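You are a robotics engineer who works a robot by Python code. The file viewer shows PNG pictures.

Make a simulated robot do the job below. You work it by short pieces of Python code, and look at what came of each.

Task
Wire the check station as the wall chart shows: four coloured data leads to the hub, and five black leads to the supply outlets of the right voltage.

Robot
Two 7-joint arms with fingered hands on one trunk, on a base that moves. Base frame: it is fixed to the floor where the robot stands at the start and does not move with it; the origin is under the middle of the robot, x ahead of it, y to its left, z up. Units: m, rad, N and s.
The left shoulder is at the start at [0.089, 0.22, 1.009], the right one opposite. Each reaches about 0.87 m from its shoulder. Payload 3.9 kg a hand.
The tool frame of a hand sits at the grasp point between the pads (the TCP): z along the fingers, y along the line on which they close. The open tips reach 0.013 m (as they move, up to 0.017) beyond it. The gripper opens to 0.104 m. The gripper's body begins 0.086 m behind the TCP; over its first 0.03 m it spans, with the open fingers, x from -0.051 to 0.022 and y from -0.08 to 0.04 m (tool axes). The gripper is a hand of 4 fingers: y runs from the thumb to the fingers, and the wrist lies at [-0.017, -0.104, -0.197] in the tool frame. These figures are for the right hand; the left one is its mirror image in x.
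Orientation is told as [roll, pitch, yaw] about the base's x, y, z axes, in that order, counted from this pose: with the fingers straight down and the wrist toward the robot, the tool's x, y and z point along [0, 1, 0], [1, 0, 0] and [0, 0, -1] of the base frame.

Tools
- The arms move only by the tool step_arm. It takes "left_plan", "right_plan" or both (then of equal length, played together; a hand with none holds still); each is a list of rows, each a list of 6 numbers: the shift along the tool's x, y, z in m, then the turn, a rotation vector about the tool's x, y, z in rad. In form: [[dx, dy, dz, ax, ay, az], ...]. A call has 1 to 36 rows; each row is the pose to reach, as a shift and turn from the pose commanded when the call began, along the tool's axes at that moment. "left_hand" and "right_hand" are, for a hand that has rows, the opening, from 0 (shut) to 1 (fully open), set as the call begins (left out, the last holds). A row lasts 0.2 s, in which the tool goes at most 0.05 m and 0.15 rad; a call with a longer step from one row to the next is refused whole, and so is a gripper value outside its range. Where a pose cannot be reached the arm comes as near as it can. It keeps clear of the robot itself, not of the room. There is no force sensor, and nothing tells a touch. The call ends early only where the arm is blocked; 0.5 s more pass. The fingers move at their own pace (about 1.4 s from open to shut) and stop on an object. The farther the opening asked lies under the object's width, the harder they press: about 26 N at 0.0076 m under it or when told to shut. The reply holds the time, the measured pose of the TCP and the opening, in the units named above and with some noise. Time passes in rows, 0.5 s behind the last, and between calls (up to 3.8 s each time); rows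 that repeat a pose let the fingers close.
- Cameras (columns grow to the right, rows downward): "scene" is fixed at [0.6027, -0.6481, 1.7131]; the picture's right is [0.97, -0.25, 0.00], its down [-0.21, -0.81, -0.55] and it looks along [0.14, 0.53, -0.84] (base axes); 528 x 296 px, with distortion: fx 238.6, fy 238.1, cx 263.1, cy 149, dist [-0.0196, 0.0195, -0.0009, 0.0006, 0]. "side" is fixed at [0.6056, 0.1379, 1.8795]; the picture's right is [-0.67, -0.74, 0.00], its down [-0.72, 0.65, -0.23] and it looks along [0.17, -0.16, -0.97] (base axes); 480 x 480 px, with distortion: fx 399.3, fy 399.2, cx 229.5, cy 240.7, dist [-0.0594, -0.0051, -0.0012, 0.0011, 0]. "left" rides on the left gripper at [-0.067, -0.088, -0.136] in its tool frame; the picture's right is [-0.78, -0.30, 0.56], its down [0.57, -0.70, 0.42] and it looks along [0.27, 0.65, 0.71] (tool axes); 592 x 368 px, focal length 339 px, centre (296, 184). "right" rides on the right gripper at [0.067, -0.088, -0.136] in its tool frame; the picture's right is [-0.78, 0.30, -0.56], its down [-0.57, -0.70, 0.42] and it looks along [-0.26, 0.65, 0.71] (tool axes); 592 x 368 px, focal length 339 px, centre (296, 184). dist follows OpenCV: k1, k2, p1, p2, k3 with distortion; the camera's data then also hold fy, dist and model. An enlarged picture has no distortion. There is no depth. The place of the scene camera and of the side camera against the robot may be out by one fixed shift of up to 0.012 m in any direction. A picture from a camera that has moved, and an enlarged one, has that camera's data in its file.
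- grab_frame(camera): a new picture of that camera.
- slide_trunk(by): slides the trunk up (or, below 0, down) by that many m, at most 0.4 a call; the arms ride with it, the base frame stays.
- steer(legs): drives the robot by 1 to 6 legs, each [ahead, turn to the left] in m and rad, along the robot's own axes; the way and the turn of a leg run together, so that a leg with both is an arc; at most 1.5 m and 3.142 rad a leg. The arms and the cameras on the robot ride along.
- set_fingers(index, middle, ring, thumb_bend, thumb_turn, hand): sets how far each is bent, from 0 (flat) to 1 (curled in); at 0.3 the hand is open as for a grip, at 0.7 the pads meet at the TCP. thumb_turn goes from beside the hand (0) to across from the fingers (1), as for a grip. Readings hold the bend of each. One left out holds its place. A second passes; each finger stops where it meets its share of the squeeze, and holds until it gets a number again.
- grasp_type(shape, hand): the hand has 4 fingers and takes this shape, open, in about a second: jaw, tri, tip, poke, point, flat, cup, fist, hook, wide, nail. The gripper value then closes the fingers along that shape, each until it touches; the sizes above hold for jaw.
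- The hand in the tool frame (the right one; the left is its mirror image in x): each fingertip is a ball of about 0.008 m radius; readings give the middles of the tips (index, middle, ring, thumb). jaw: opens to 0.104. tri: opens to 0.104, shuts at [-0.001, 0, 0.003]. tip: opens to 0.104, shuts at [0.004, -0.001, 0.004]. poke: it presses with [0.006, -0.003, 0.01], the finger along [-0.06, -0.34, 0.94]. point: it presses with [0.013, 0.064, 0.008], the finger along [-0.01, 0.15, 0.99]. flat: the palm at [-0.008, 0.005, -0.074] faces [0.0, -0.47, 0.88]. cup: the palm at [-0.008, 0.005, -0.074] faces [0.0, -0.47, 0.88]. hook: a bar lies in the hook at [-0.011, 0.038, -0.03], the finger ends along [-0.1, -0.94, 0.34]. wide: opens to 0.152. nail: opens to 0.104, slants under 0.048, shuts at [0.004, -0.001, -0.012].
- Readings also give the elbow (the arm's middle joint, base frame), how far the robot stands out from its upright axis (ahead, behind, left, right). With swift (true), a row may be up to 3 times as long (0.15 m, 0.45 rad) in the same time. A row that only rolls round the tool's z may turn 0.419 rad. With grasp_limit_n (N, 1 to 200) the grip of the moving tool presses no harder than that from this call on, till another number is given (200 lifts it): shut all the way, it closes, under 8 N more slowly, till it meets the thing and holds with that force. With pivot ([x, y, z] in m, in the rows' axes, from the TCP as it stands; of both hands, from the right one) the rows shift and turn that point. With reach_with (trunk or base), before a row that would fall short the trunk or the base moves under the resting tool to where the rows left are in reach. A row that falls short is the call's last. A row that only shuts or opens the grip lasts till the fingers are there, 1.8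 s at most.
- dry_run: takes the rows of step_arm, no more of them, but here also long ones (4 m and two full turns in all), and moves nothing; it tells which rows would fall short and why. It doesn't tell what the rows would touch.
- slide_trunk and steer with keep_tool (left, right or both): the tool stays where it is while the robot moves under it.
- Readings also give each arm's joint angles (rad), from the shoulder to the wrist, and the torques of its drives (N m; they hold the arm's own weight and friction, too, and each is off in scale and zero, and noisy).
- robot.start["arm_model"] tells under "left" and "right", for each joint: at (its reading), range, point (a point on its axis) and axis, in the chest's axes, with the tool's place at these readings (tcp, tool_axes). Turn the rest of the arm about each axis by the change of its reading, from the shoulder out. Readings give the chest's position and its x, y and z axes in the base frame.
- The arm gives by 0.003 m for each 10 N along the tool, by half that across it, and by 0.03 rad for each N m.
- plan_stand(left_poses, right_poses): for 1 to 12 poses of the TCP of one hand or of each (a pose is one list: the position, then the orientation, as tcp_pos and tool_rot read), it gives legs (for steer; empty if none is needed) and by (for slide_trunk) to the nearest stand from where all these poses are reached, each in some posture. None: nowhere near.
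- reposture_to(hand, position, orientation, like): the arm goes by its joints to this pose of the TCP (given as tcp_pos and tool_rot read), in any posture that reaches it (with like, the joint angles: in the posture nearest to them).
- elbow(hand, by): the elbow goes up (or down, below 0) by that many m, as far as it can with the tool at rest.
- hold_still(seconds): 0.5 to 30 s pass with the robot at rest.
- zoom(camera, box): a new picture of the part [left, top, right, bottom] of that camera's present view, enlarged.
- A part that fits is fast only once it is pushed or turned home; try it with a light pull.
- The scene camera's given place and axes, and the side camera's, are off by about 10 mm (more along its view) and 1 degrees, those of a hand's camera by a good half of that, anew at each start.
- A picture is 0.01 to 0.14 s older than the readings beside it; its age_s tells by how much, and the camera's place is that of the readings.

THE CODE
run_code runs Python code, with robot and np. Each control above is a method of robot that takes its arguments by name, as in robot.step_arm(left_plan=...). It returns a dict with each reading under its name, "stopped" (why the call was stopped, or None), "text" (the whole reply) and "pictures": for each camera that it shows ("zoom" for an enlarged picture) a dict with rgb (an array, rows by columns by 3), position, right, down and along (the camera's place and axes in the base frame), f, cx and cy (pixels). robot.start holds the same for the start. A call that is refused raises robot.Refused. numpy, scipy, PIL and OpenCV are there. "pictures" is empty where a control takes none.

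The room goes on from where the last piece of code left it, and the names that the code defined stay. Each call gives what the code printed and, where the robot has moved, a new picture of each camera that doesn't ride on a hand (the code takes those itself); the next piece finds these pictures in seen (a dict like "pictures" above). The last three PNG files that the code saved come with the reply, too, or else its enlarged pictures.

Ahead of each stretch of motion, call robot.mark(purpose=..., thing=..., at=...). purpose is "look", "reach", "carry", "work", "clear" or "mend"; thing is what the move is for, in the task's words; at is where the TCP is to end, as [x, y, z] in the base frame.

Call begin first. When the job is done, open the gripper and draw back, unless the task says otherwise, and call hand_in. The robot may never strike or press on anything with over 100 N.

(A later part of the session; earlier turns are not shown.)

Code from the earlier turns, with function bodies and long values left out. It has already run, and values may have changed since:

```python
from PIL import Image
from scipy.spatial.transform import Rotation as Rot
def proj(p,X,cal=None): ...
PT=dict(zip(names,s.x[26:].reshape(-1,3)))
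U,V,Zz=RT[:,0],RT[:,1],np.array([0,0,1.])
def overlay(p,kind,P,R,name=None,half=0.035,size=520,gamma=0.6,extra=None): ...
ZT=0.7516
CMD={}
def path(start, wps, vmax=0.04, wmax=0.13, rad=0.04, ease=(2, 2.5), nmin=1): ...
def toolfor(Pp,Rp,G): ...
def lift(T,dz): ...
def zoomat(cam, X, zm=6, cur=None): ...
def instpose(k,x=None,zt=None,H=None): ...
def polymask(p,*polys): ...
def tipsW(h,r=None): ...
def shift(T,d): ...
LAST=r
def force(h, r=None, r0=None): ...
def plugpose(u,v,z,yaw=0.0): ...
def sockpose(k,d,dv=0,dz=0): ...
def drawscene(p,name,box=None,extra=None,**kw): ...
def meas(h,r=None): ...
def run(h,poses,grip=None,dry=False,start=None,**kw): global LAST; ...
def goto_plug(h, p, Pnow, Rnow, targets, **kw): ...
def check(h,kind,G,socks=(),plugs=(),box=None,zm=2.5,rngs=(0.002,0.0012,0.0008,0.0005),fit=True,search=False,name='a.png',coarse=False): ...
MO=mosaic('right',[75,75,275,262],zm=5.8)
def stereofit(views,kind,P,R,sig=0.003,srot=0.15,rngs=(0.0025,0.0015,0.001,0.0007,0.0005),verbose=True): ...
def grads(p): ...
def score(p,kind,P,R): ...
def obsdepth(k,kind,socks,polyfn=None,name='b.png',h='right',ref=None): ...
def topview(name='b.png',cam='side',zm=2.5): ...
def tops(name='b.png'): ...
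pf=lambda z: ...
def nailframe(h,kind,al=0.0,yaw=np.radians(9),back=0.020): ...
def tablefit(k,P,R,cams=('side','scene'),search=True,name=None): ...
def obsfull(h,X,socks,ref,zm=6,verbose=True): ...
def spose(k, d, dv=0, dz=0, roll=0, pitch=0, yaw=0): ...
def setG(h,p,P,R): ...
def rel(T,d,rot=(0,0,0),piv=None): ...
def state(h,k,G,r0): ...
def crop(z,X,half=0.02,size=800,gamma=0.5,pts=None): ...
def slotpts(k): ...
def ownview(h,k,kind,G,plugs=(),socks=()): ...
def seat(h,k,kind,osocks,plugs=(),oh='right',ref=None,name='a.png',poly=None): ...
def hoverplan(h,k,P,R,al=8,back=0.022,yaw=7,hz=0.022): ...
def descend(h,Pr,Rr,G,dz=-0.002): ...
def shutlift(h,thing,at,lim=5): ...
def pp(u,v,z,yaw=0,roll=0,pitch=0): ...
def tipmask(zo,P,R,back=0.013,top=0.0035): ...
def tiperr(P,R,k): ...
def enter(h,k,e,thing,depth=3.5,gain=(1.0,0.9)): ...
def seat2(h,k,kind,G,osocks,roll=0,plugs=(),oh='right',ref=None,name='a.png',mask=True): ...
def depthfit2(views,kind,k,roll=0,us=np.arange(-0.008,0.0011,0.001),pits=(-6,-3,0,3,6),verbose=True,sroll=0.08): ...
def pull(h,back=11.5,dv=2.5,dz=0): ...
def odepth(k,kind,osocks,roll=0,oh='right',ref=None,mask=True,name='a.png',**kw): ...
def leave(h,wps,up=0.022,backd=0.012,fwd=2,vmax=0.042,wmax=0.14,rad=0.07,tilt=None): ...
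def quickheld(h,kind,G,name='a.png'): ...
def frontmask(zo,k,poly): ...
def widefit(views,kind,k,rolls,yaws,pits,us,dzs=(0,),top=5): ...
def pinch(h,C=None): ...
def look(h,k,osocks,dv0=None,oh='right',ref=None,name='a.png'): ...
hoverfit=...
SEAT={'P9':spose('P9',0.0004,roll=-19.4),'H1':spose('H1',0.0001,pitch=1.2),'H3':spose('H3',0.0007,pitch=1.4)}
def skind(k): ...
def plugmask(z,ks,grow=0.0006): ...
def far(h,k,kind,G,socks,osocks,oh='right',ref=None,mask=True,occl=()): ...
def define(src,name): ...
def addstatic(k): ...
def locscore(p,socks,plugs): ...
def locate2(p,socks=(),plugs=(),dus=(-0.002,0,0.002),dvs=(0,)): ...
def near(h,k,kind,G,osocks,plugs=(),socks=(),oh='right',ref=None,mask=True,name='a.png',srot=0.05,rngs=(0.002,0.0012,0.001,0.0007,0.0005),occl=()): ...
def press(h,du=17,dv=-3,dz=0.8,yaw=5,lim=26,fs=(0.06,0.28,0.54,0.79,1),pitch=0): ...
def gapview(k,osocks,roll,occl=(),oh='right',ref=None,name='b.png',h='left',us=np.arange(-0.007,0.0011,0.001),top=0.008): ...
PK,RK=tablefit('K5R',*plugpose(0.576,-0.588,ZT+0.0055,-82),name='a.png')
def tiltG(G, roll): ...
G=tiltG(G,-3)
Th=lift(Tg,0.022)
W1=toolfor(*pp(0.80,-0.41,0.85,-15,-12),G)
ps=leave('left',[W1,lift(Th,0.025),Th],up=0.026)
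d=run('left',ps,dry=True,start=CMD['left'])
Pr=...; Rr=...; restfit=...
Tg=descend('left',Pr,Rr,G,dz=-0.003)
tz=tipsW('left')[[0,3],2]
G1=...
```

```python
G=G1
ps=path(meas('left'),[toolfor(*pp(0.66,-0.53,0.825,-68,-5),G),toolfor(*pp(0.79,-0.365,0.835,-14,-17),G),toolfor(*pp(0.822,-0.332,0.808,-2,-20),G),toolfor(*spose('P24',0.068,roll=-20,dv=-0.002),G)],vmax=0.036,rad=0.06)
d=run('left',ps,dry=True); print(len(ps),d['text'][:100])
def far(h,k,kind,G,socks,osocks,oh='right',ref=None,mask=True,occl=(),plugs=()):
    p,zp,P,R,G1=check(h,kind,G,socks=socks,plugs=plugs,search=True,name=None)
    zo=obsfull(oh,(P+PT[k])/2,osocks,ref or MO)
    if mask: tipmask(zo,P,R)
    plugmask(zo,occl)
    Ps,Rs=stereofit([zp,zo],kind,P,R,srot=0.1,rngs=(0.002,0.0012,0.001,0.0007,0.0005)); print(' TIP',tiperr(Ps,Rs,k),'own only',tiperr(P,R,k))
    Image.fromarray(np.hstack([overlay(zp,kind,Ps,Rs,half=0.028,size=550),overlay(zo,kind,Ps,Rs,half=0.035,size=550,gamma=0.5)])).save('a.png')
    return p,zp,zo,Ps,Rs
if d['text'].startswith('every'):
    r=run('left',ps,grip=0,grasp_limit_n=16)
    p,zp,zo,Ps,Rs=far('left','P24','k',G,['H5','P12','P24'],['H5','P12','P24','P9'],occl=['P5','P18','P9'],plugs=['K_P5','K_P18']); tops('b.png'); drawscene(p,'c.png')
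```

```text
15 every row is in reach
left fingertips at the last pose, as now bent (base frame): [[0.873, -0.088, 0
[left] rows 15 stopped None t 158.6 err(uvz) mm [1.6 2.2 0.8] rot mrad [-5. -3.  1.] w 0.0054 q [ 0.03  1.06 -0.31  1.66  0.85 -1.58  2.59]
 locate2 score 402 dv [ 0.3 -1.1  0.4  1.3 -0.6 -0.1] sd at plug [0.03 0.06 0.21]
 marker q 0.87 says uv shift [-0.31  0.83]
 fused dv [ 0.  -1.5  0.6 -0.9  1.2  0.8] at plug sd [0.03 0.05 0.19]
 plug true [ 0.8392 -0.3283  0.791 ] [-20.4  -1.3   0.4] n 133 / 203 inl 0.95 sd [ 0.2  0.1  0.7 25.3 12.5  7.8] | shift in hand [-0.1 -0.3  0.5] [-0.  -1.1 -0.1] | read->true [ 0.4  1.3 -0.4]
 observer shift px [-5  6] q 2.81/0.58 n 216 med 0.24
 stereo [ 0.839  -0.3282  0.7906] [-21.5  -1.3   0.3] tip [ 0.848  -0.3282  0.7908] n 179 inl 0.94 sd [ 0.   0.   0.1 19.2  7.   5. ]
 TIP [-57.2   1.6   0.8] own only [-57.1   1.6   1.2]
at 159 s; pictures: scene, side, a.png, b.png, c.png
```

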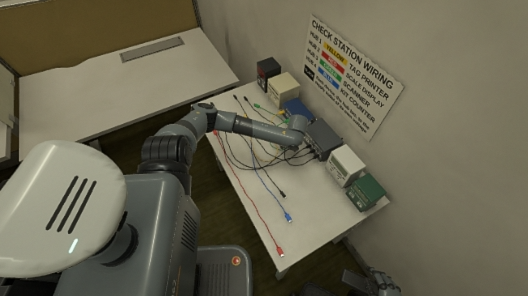

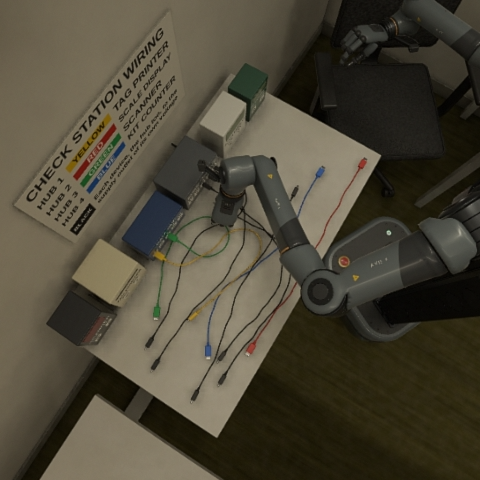

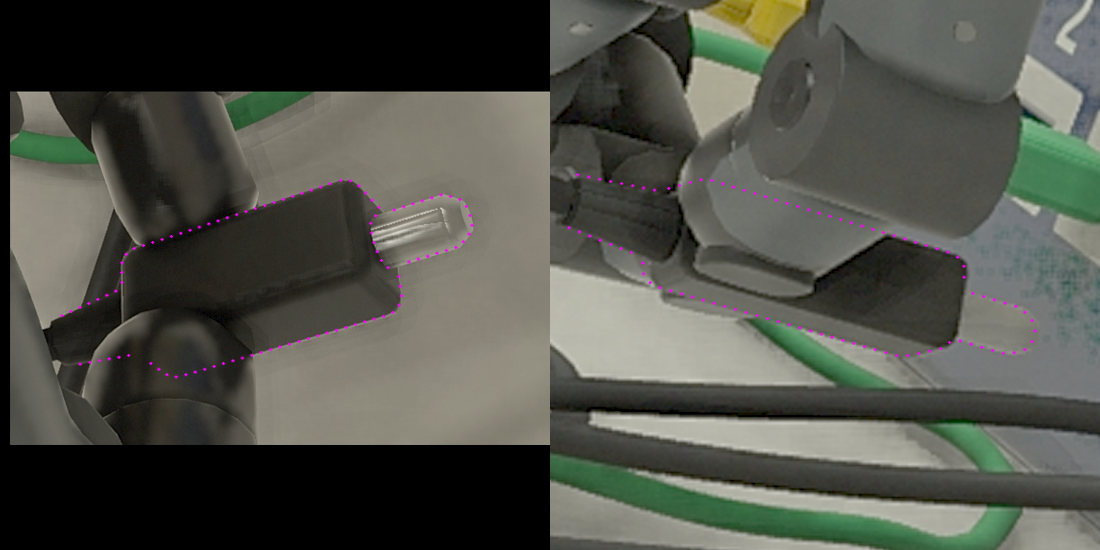

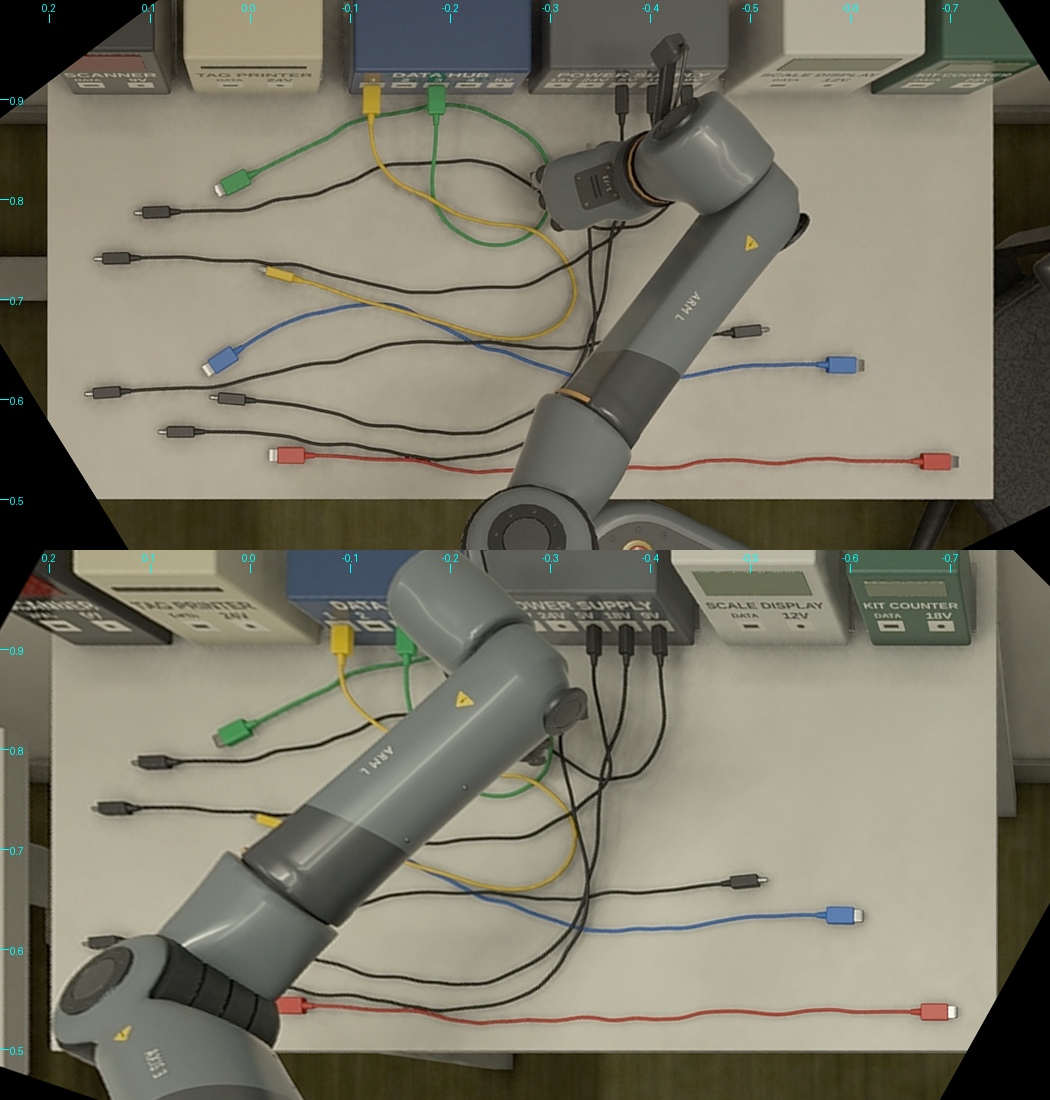

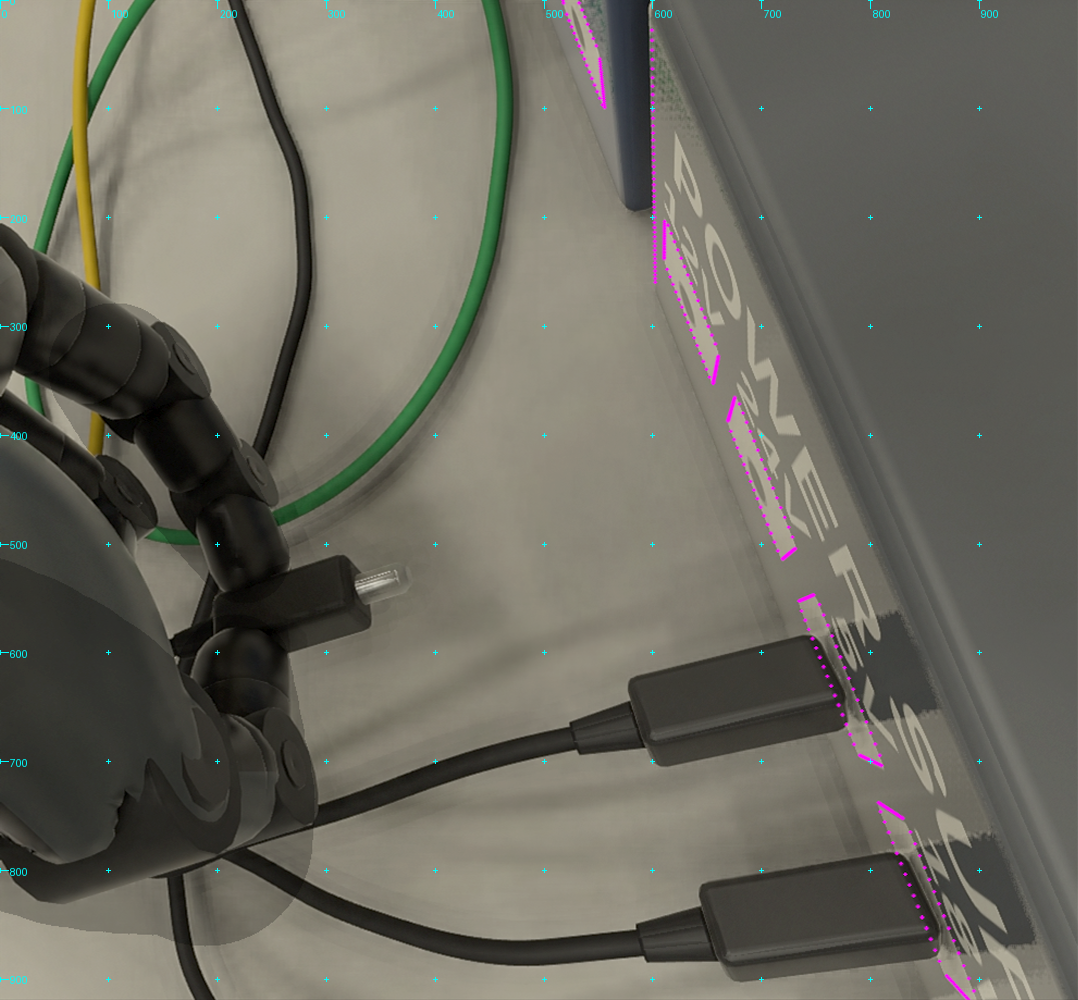

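```python
ims=[]
for k,oc,ro in(('P5',['P18','P9'],-26),('P18',['P9'],-30)):
    z1=zoomat('left',PT[k]-0.015*U,zm=4); z1['dv']=p['dv']; z2=obsfull('right',PT[k]-0.008*U,['P12','P24','P9','DD'],MO,verbose=False); plugmask(z2,oc)
    Pn,Rn=depthfit2([z1,z2],'k',k,ro,us=np.arange(-0.002,0.0011,0.001),pits=(-3,0,3)); SEAT[k]=(Pn,Rn); addstatic(k); ims.append(overlay(z1,'k',Pn,Rn,half=0.03,size=550))
Image.fromarray(np.hstack(ims)).save('b.png')
G=setG('left',p,Ps,Rs); print(G[0])
tg=goto_plug('left',p,Ps,Rs,[spose('P24',0.04,roll=-20),spose('P24',0.013,roll=-20,dz=0.0003,dv=0.0007)])
r=run('left',path(meas('left'),tg,vmax=0.018,ease=(1.5,3)))
p,zp,zo,Ps,Rs=near('left','P24','k',G,['P9','DD'],plugs=['K_P18','K_P5'],occl=['P5','P18','P9'])
```

```text
DEPTH P5 shoulder [-0.5 -0.2  0.2] [-29.1   0.1  -0.1] 287 0.97 [ 0.   0.   0.1 12.   4.5  2.5] score 5.75
 DEPTH P18 shoulder [-0.3 -0.4  0.4] [-30.2  -0.9  -0.4] 306 0.92 [0.  0.  0.1 6.1 5.7 1.9] score 5.67
[-0.0221 -0.0083 -0.0045]
[left] rows 6 stopped None t 160.3 err(uvz) mm [-0.   0.1 -2.6] rot mrad [ 5.  0. -2.] w 0.0053 q [ 0.26  1.   -0.42  1.39  0.83 -1.6   2.48]
 locate2 score 141 dv [-0.3 -0.8 -0.3 -1.1 -0.9  0.4] sd at plug [0.16 0.09 0.26]
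 marker q 0.88 says uv shift [-0.55  0.79]
 fused dv [-0.6 -1.2  0.  -3.7  1.6  0.5] at plug sd [0.16 0.09 0.21]
 plug (held as before) [ 0.8917 -0.3298  0.7883] [-19.9   0.   -0.1]
 observer shift px [-5  6] q 2.83/0.39 n 70 med 0.39
 stereo [ 0.892  -0.3299  0.7887] [-18.3  -0.2  -0.1] tip [ 0.901  -0.3299  0.7887] n 57 inl 1.00 sd [ 0.2  0.2  0.7 26.6 38.3 23.2]
 TIP [-4.3 -0.1 -1.2]  by hand [-4.6  0.  -1.7]
at 160 s; pictures: scene, side, b.png, a.png
```

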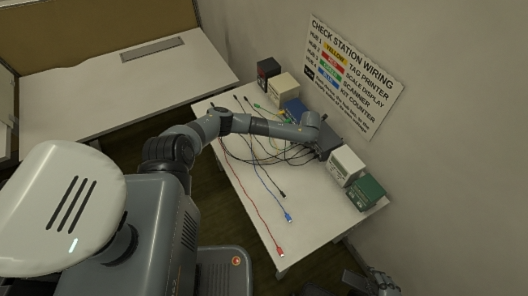

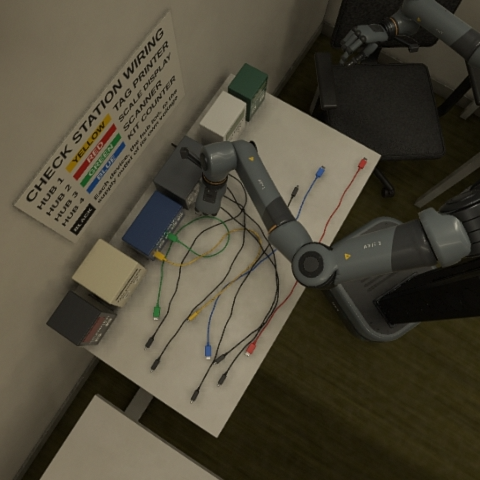

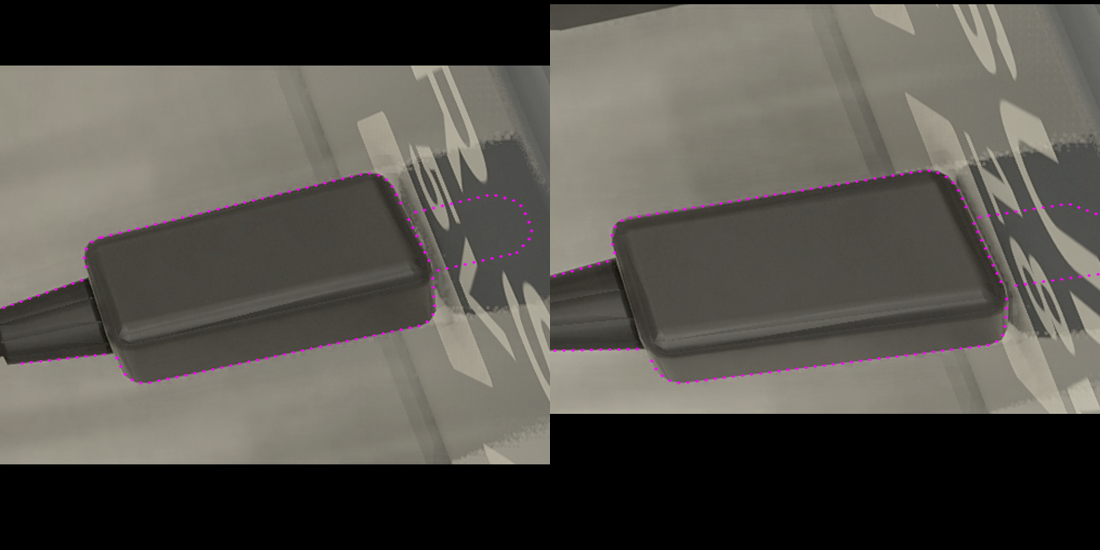

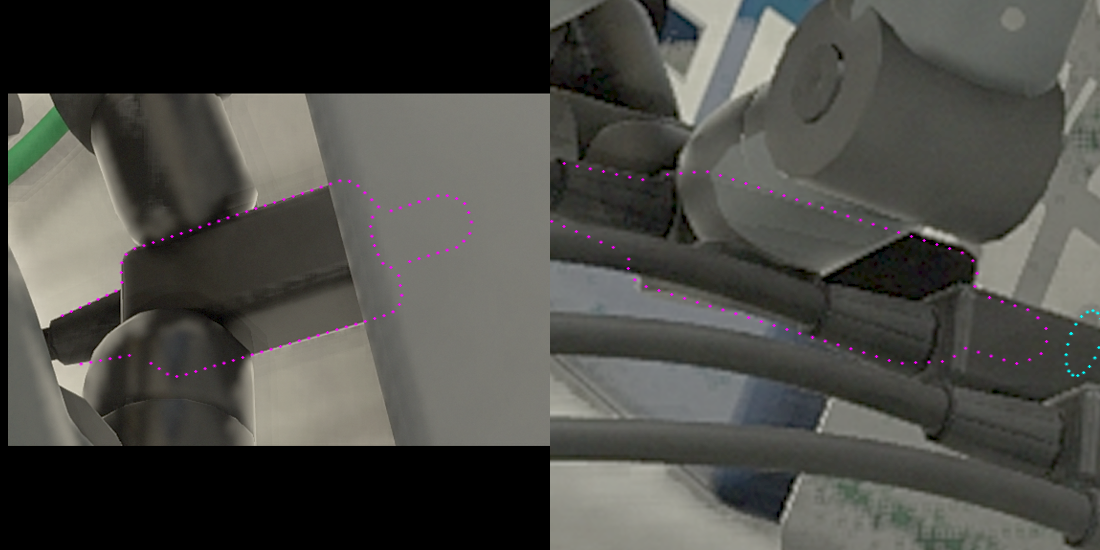

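```python
zo=obsfull('right',PT['P24']-0.008*U,['P24','P5','P18','P9'],MO); print(np.round(zo['dv']*1e3,1)); drawscene(zo,'b.png')
tipmask(zo,Ps,Rs,back=0.006,top=0.02); zo.pop('mask')
polymask(zo,proj(zo,np.array([Ps+Rs[:,0]*a+Zz*b for a,b in[(-0.06,-0.03),(-0.005,-0.03),(-0.005,0.03),(-0.06,0.03)]]))); plugmask(zo,['P5','P18','P9'],grow=0.0003)
P2,R2=stereofit([zp,zo],'k',Ps,Rs,srot=0.03,sig=0.002,rngs=(0.002,0.0012,0.001,0.0007)); print(tiperr(P2,R2,'P24'))
Image.fromarray(np.hstack([overlay(zp,'k',P2,R2,half=0.028,size=550),overlay(zo,'k',P2,R2,half=0.03,size=550,gamma=0.5,extra=slotpts('P24'))])).save('a.png')
```

```text
observer shift px [-5  6] q 1.85/0.34 n 153 med 0.22
[-0.2  1.3  2.5  1.5 -0.7  0.6]
 stereo [ 0.8919 -0.33    0.7893] [-18.   -1.9  -0.4] tip [ 0.9009 -0.3301  0.7896] n 67 inl 1.00 sd [ 0.1  0.1  0.2 20.5 15.1  9.7]
[-4.4 -0.3 -0.4]
at 160 s; pictures: b.png, a.png
```

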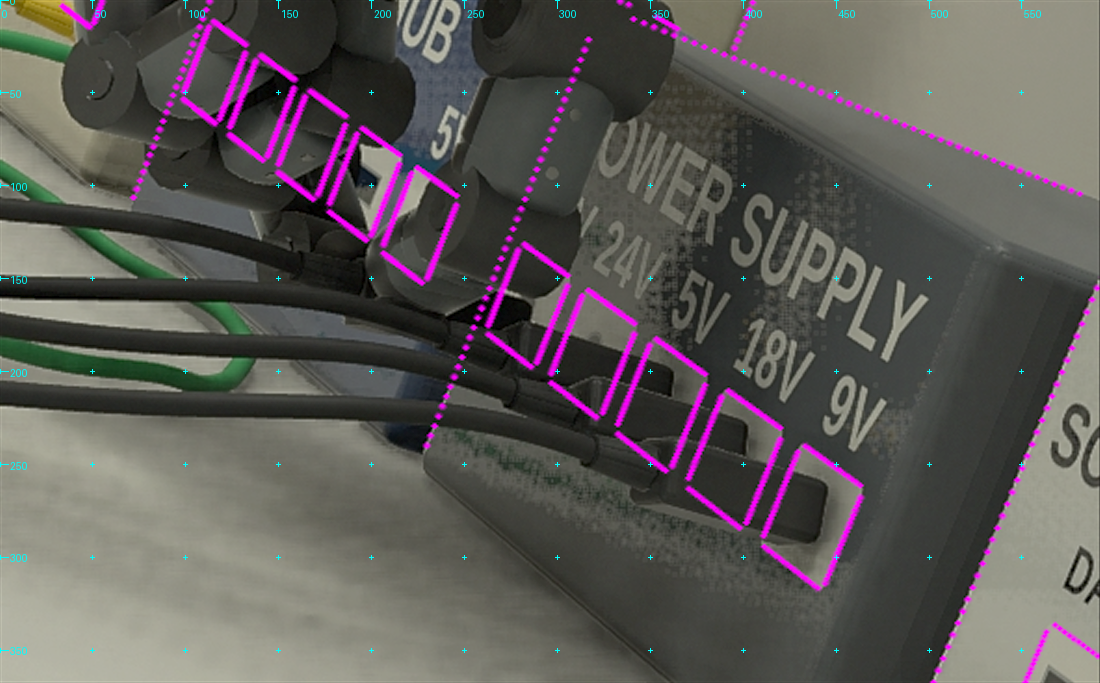

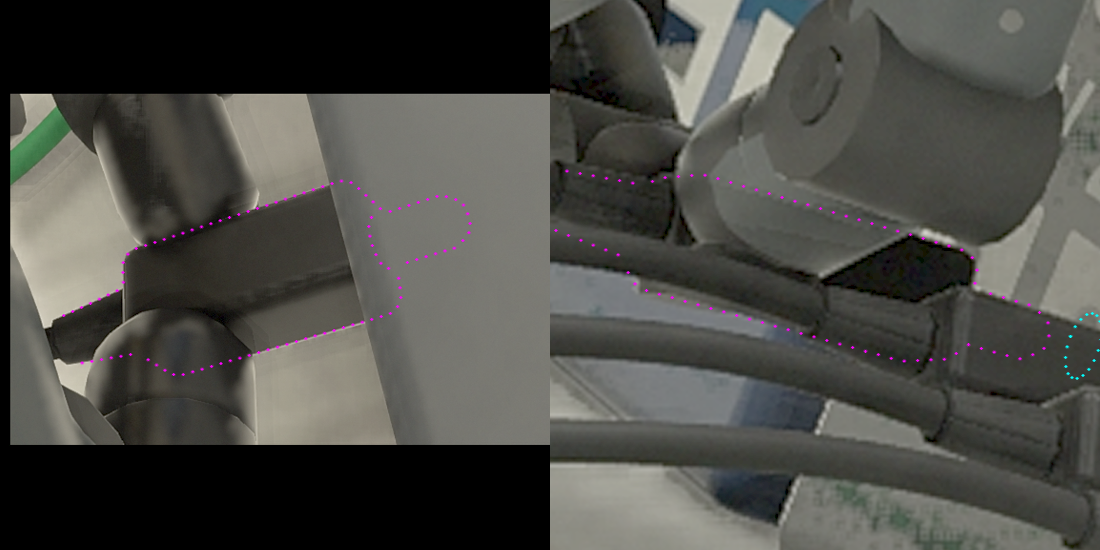

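```python
G=setG('left',p,P2,R2); r0=LAST
r=enter('left','P24',np.array([-4.4,-0.2,-0.7]),'black lead into the 24 V outlet',gain=(1,1),depth=4); print(force('left',r,r0))
p,zp,zo,Ps,Rs=near('left','P24','k',G,['P24','P5','P18','P9'],plugs=['K_P18','K_P5'],occl=['P5','P18','P9'])
```

```text
[left] rows 4 stopped None t 161.5 err(uvz) mm [-2.8 -1.7 -3.1] rot mrad [ 5. -1. -1.] w 0.0046 q [ 0.3   0.98 -0.43  1.35  0.83 -1.6   2.46]
[ 4.6 -0.4 -0.4]
 locate2 score 107 dv [-0.1 -1.9 -0.3  0.2  0.2 -0.1] sd at plug [0.18 0.11 0.27]
 marker q 0.89 says uv shift [-0.34  0.76]
 fused dv [-0.3 -2.3 -0.  -2.4  2.   0.1] at plug sd [0.17 0.11 0.21]
 plug (held as before) [ 0.8983 -0.3304  0.7897] [-17.9  -2.   -0.4]
 observer shift px [-5  6] q 1.71/0.33 n 141 med 0.21
 stereo [ 0.8984 -0.3302  0.7899] [-18.1  -2.9   1. ] tip [ 0.9074 -0.3301  0.7903] n 23 inl 1.00 sd [ 0.2  0.3  0.5 46.6 29.5 22.3]
 TIP [ 2.1 -0.3  0.4]  by hand [ 2.  -0.7  0. ]
at 161 s; pictures: scene, side, a.png
```

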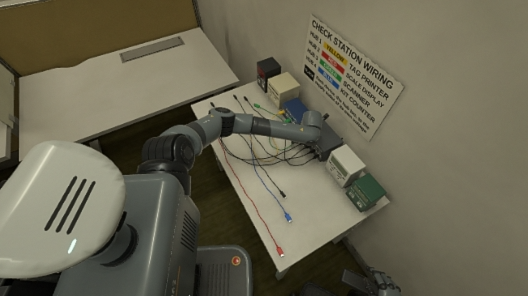

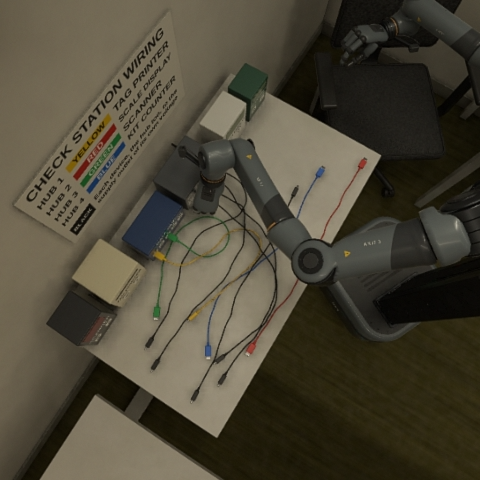

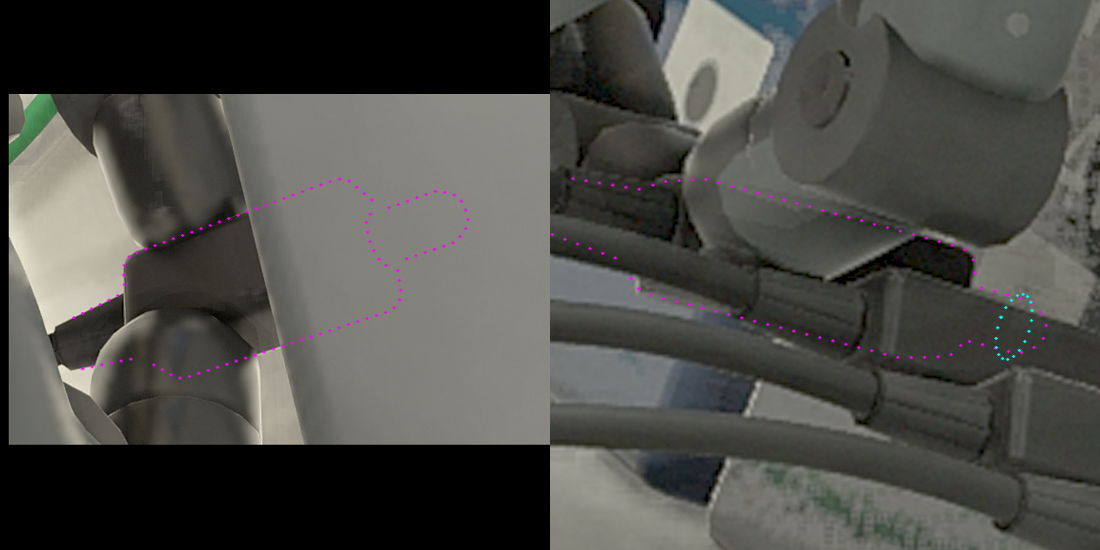

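```python
press('left',du=16.5,dv=-2.4,dz=1.0)
zo,Pn,Rn=gapview('P24',['P24','P5','P18','P9'],-20,['P5','P18','P9'])
```

```text
[left] rows 5 stopped None t 162.8 err(uvz) mm [-7.3  0.5 -3.5] rot mrad [ 3.  4. -5.] w 0.0036 q [ 0.36  0.95 -0.44  1.26  0.83 -1.61  2.5 ]
 F [14.1 -2.4  0.7] tips [[ 0.8902 -0.3197  0.7887]
 [ 0.8855 -0.3403  0.7971]]
 DEPTH P24 shoulder [8.9 0.  0.1] [-20.    1.5  -0. ] 13 1.0 [14.1  3.9  0.4 50.  34.2 40.7] score 0.51
at 163 s; pictures: scene, side, b.png
```

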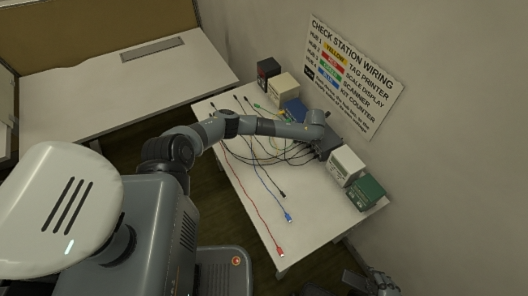

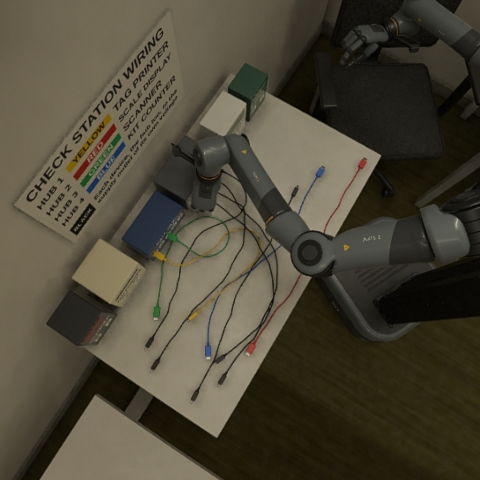

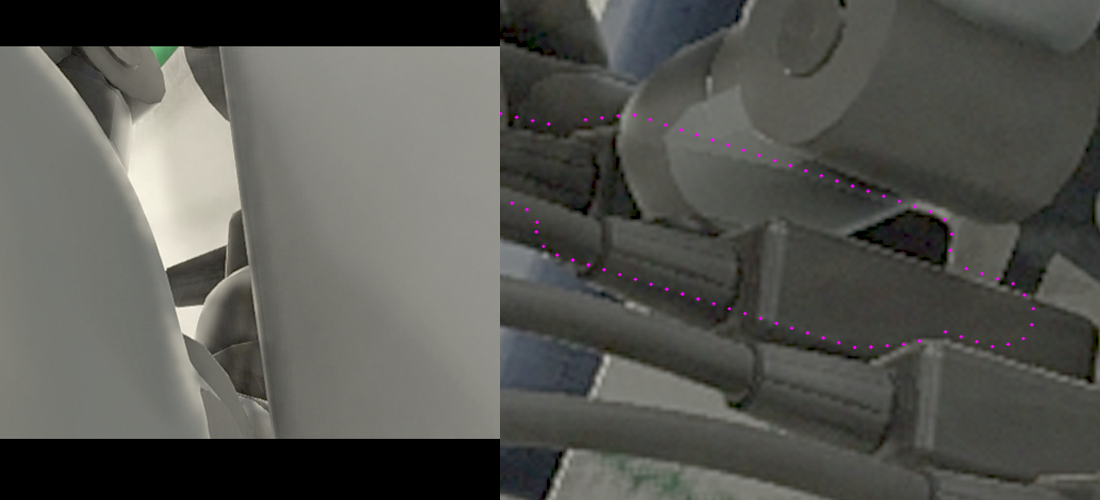

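```python
C0=CMD['left']
r=run('left',[rel(C0,[2,-0.3,0]),rel(C0,[-2,0.5,0]),rel(C0,[-7.5,1.8,-0.4]),rel(C0,[-11,2.4,-0.6])],start=C0); print(force('left',r,r0))
zo,Pn,Rn=gapview('P24',['P24','P5','P18','P9'],-24,['P5','P18','P9'],us=np.arange(-0.003,0.0011,0.001))
PK,RK=tablefit('RR',*instpose('RR'),name='a.png')
tops('c.png')
```

```text
[left] rows 4 stopped None t 164.1 err(uvz) mm [ 0.2 -2.2 -0.3] rot mrad [-1. -1. -3.] w 0.0030 q [ 0.34  0.97 -0.44  1.3   0.85 -1.61  2.52]
[-2.8  1.2  0.3]
 DEPTH P24 shoulder [ 0.3 -0.  -0.1] [-24.   -1.4   0.1] 6 1.0 [ 0.5  0.5  0.2 48.5 29.2 40.4] score 0.38
RR on table [ 0.5384 -0.6987  0.7546] [ -0.    0.1 -90.5] 173 / 194 inl 0.98
at 164 s; pictures: scene, side, b.png, a.png, c.png
```

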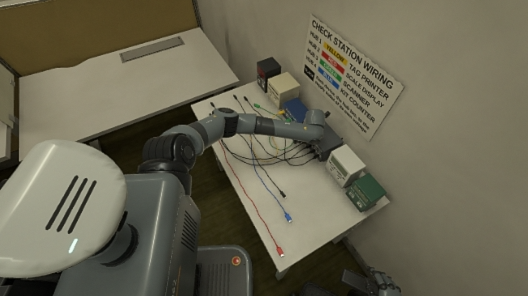

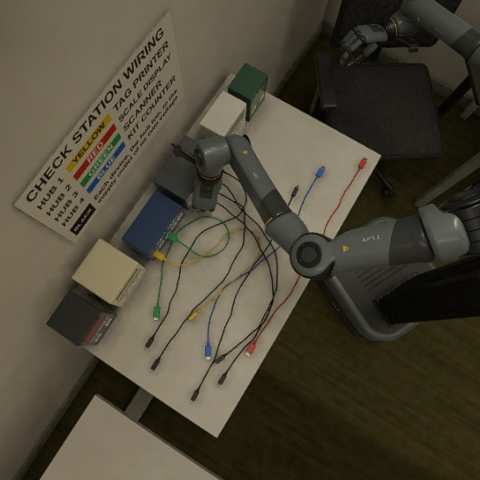

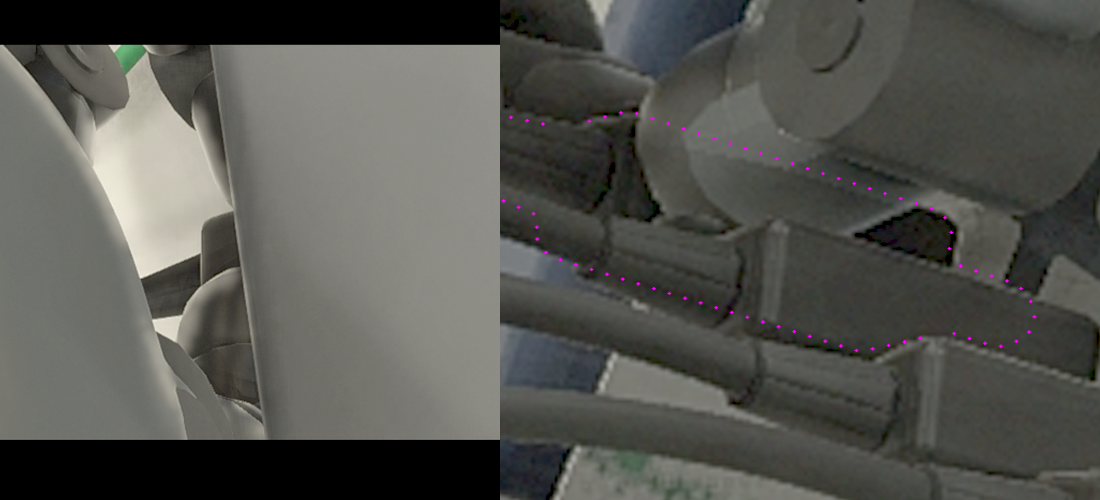

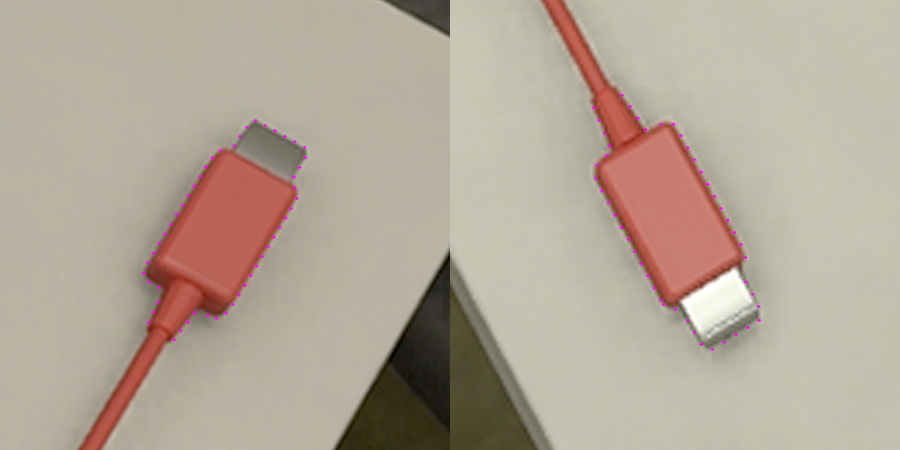

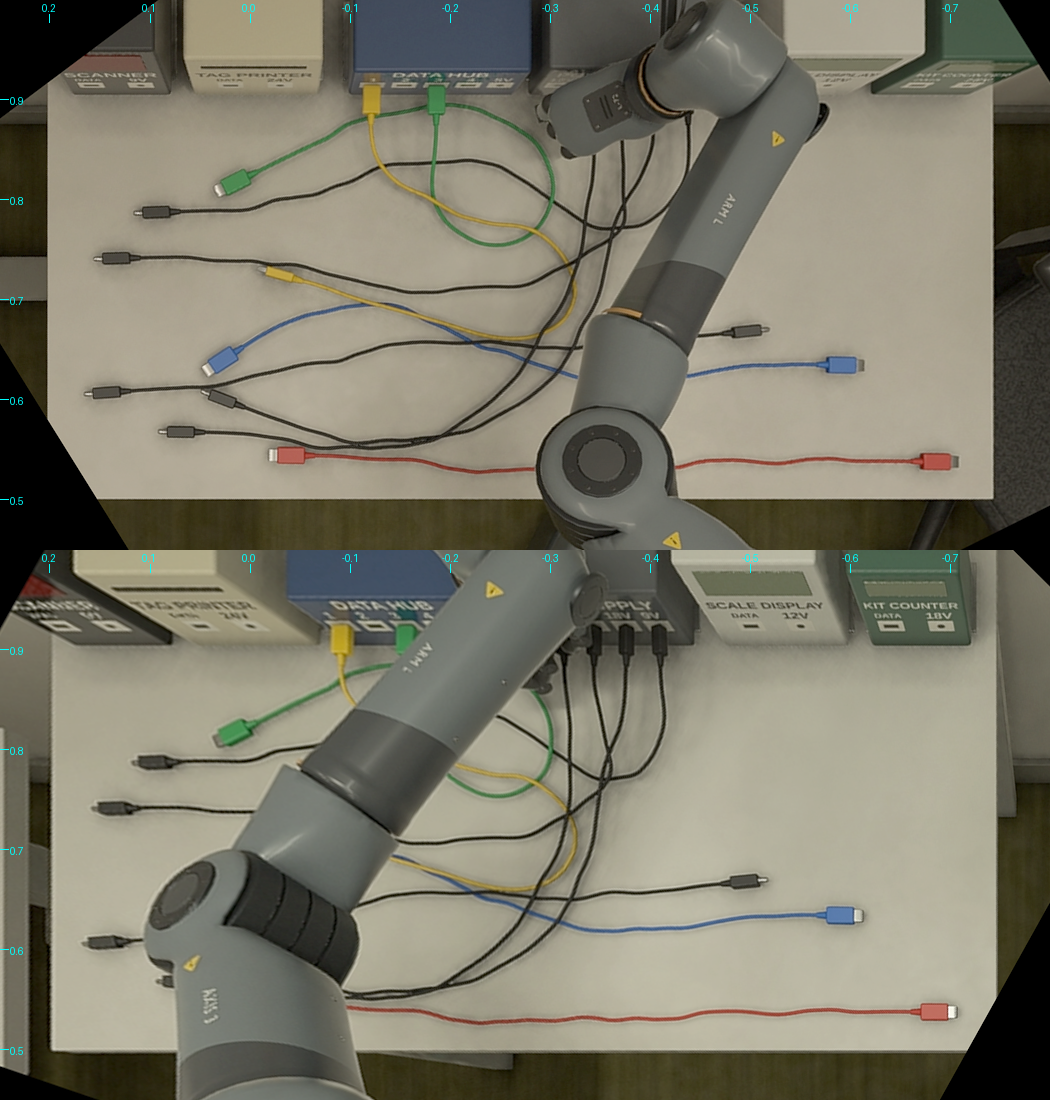

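```python
SEAT['P24']=spose('P24',0.0004,roll=-26); addstatic('P24')
G,Tg,Th=hoverplan('left','RR',PK,RK,yaw=13)
W1=toolfor(*pp(0.79,-0.40,0.855,-15,-12),G)
ps=leave('left',[W1,lift(Th,0.025),shift(Th,[0,0.003,0])],up=0.026)
d=run('left',ps,dry=True,start=CMD['left']); print(len(ps),d['text'][:300])
if d['text'].startswith('every'):
    robot.mark(purpose='reach',thing='red data lead',at=[float(x) for x in Tg[0]])
    r=run('left',ps,grip=0.26,start=CMD['left'])
    Pr,Rr=hoverfit('left','RR',PK,RK)
    zo=restfit('P24',['H5','P12','P9','DD'],-26,['P5','P18','P9'])
```

```text
19 every row is in reach
left fingertips at the last pose, as now bent (base frame): [[0.707, -0.508, 0.778], [0.688, -0.49, 0.821], [0.677, -0.473, 0.826], [0.684, -0.509, 0.779]]
[left] rows 19 stopped None t 168.2 err(uvz) mm [-3.5 -3.  -2.5] rot mrad [ 0. -1. -1.] w 0.0274 q [ 0.34  0.72 -1.46  2.13 -0.16 -1.72  2.25]
 as read [ 0.5378 -0.6978  0.7546] [ -0.1  -0.3 -90.5] diff [-0.5  0.9  0. ] 204 / 237 inl 0.99
 DEPTH P24 shoulder [-0.6 -0.  -0.2] [-24.5  -0.   -0.1] 53 0.98 [ 0.3  0.5  0.2 48.5 10.8 34.9] score 1.71
at 168 s; pictures: scene, side, a.png, b.png
```

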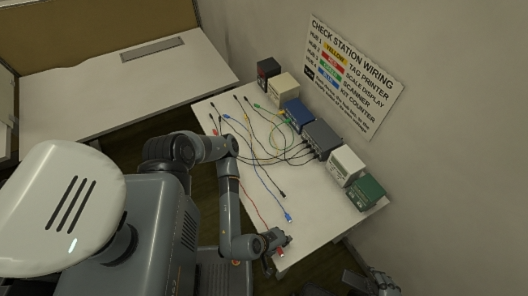

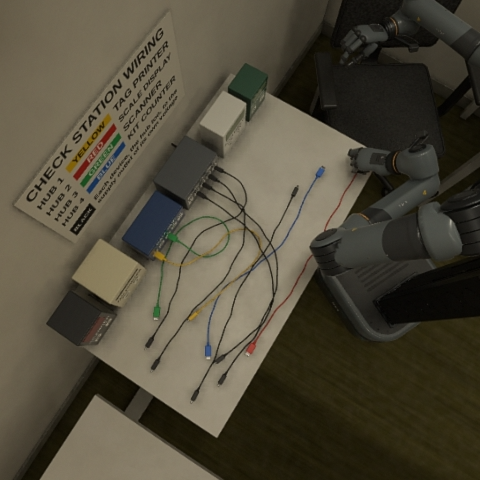

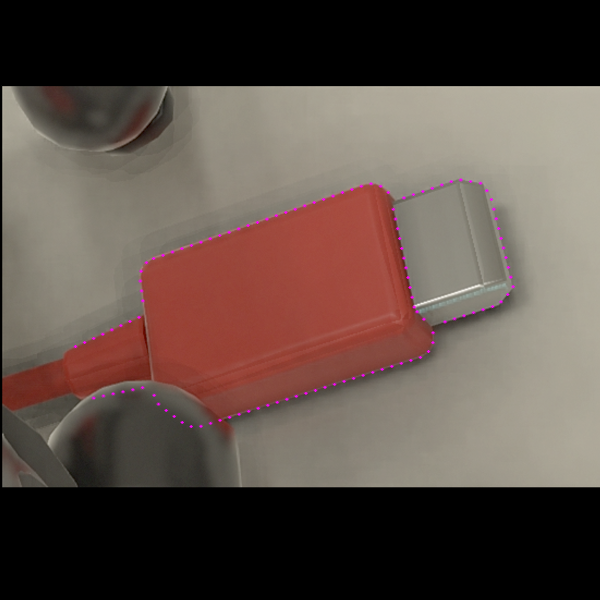

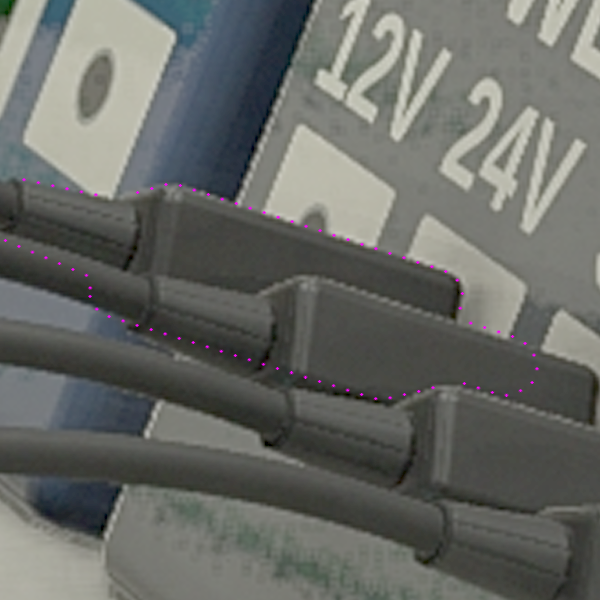

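```python
Tg=descend('left',Pr,Rr,G,dz=-0.003)
tz=tipsW('left')[[0,3],2]
if tz.max()<0.7608:
    shutlift('left','red data lead',toolfor(*sockpose('DD',0),G)[0])
    G1=quickheld('left','d',G)
```

```text
[left] rows 4 stopped None t 169.5 err(uvz) mm [2.3 1.6 1.9] rot mrad [ 1. -1. -1.] w 0.0280 q [ 0.34  0.72 -1.48  2.08 -0.17 -1.66  2.27]
 F [-0.3  0.1 -2.1] tips [[ 0.5624 -0.6753  0.7579]
 [ 0.5196 -0.6762  0.7597]]
[left] rows 1 stopped None t 170.4 err(uvz) mm [2.2 1.6 2.2] rot mrad [ 0. -1. -1.] w 0.0141 q [ 0.34  0.72 -1.48  2.08 -0.17 -1.66  2.27]
[left] rows 5 stopped None t 171.8 err(uvz) mm [ 3.5  1.8 -0.7] rot mrad [ 0. -2. -3.] w 0.0122 q [ 0.36  0.74 -1.45  2.17 -0.14 -1.73  2.24]
 plug true [ 0.5388 -0.6977  0.7843] [ -1.3   0.2 -94. ] n 162 / 233 inl 0.94 sd [ 0.3  0.2  0.5 27.4  7.4  4.7] | shift in hand [ 1.7 -2.5 -0.6] [-1.4  0.2 -3.3] | read->true [-0.  0.  0.]
[-0.0252 -0.009  -0.0034]
at 172 s; pictures: scene, side, a.png
```

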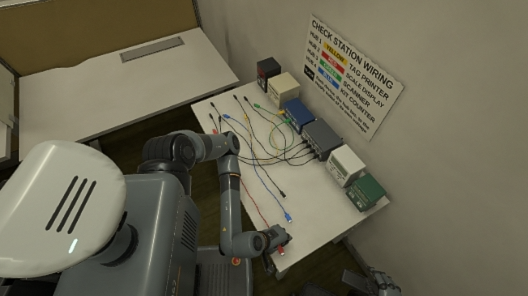

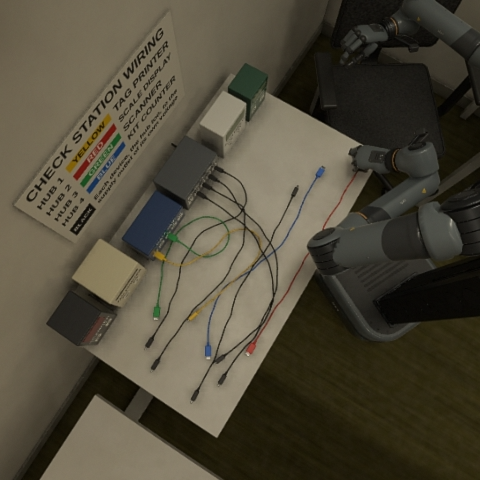

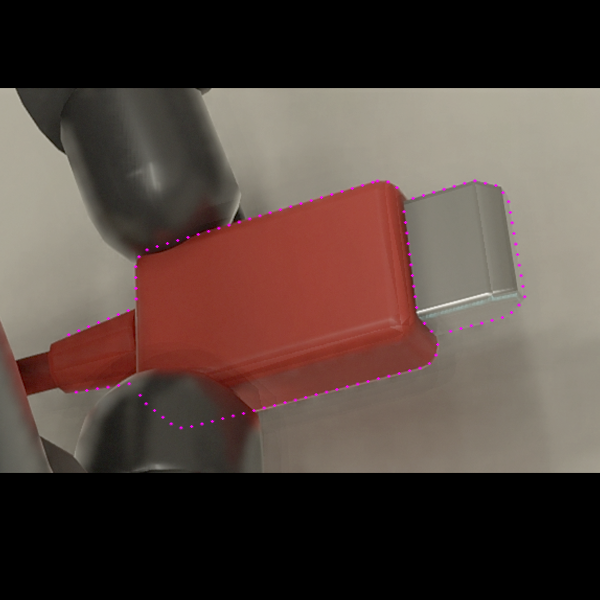

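```python
G=G1
ps=path(meas('left'),[toolfor(*pp(0.60,-0.66,0.84,-75,0),G),toolfor(*pp(0.77,-0.52,0.85,-15,-2),G),toolfor(*pp(0.812,-0.508,0.81,-2,-2),G),toolfor(*spose('DD',0.07,roll=-2,dv=-0.001),G)],vmax=0.036,rad=0.06)
d=run('left',ps,dry=True); print(len(ps),d['text'][:100])
if d['text'].startswith('every'):
    r=run('left',ps,grip=0,grasp_limit_n=14)
    p,zp,P,R,G1=check('left','d',G,socks=['DD','D12'],plugs=['K_P9'],search=True,name=None); drawscene(p,'c.png')
    zo=obsfull('right',P+0.02*U,['P12','P24','P5','P18','P9','DD'],MO)
    Image.fromarray(np.hstack([overlay(zp,'d',P,R,half=0.028,size=550),overlay(zo,'d',P,R,half=0.035,size=550,gamma=0.5)])).save('a.png'); tops('b.png')
```

```text
16 every row is in reach
left fingertips at the last pose, as now bent (base frame): [[0.913, -0.264, 0
[left] rows 16 stopped None t 176.4 err(uvz) mm [-3.8  3.2  0.5] rot mrad [-0.  2.  2.] w 0.0106 q [ 0.4  -0.01  0.06  1.23 -0.54 -1.95  2.3 ]
 locate2 score 259 dv [ 0.2 -0.8 -0.9  0.6 -1.2 -1.2] sd at plug [0.04 0.07 0.23]
 marker q 0.90 says uv shift [-0.27  0.1 ]
 fused dv [ 0.1 -0.8 -0.8  0.7 -0.6 -1.6] at plug sd [0.04 0.06 0.22]
 plug true [ 0.8323 -0.5084  0.7908] [-2.   0.6  1.7] n 162 / 234 inl 0.88 sd [ 0.3  0.3  0.6 32.3 10.1  6.5] | shift in hand [ 0.2  0.9 -0.6] [-0.1  0.4  1.6] | read->true [0.6 0.4 1. ]
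 observer shift px [-1  4] q 1.17/0.33 n 182 med 0.34
at 176 s; pictures: scene, side, c.png, a.png, b.png
```

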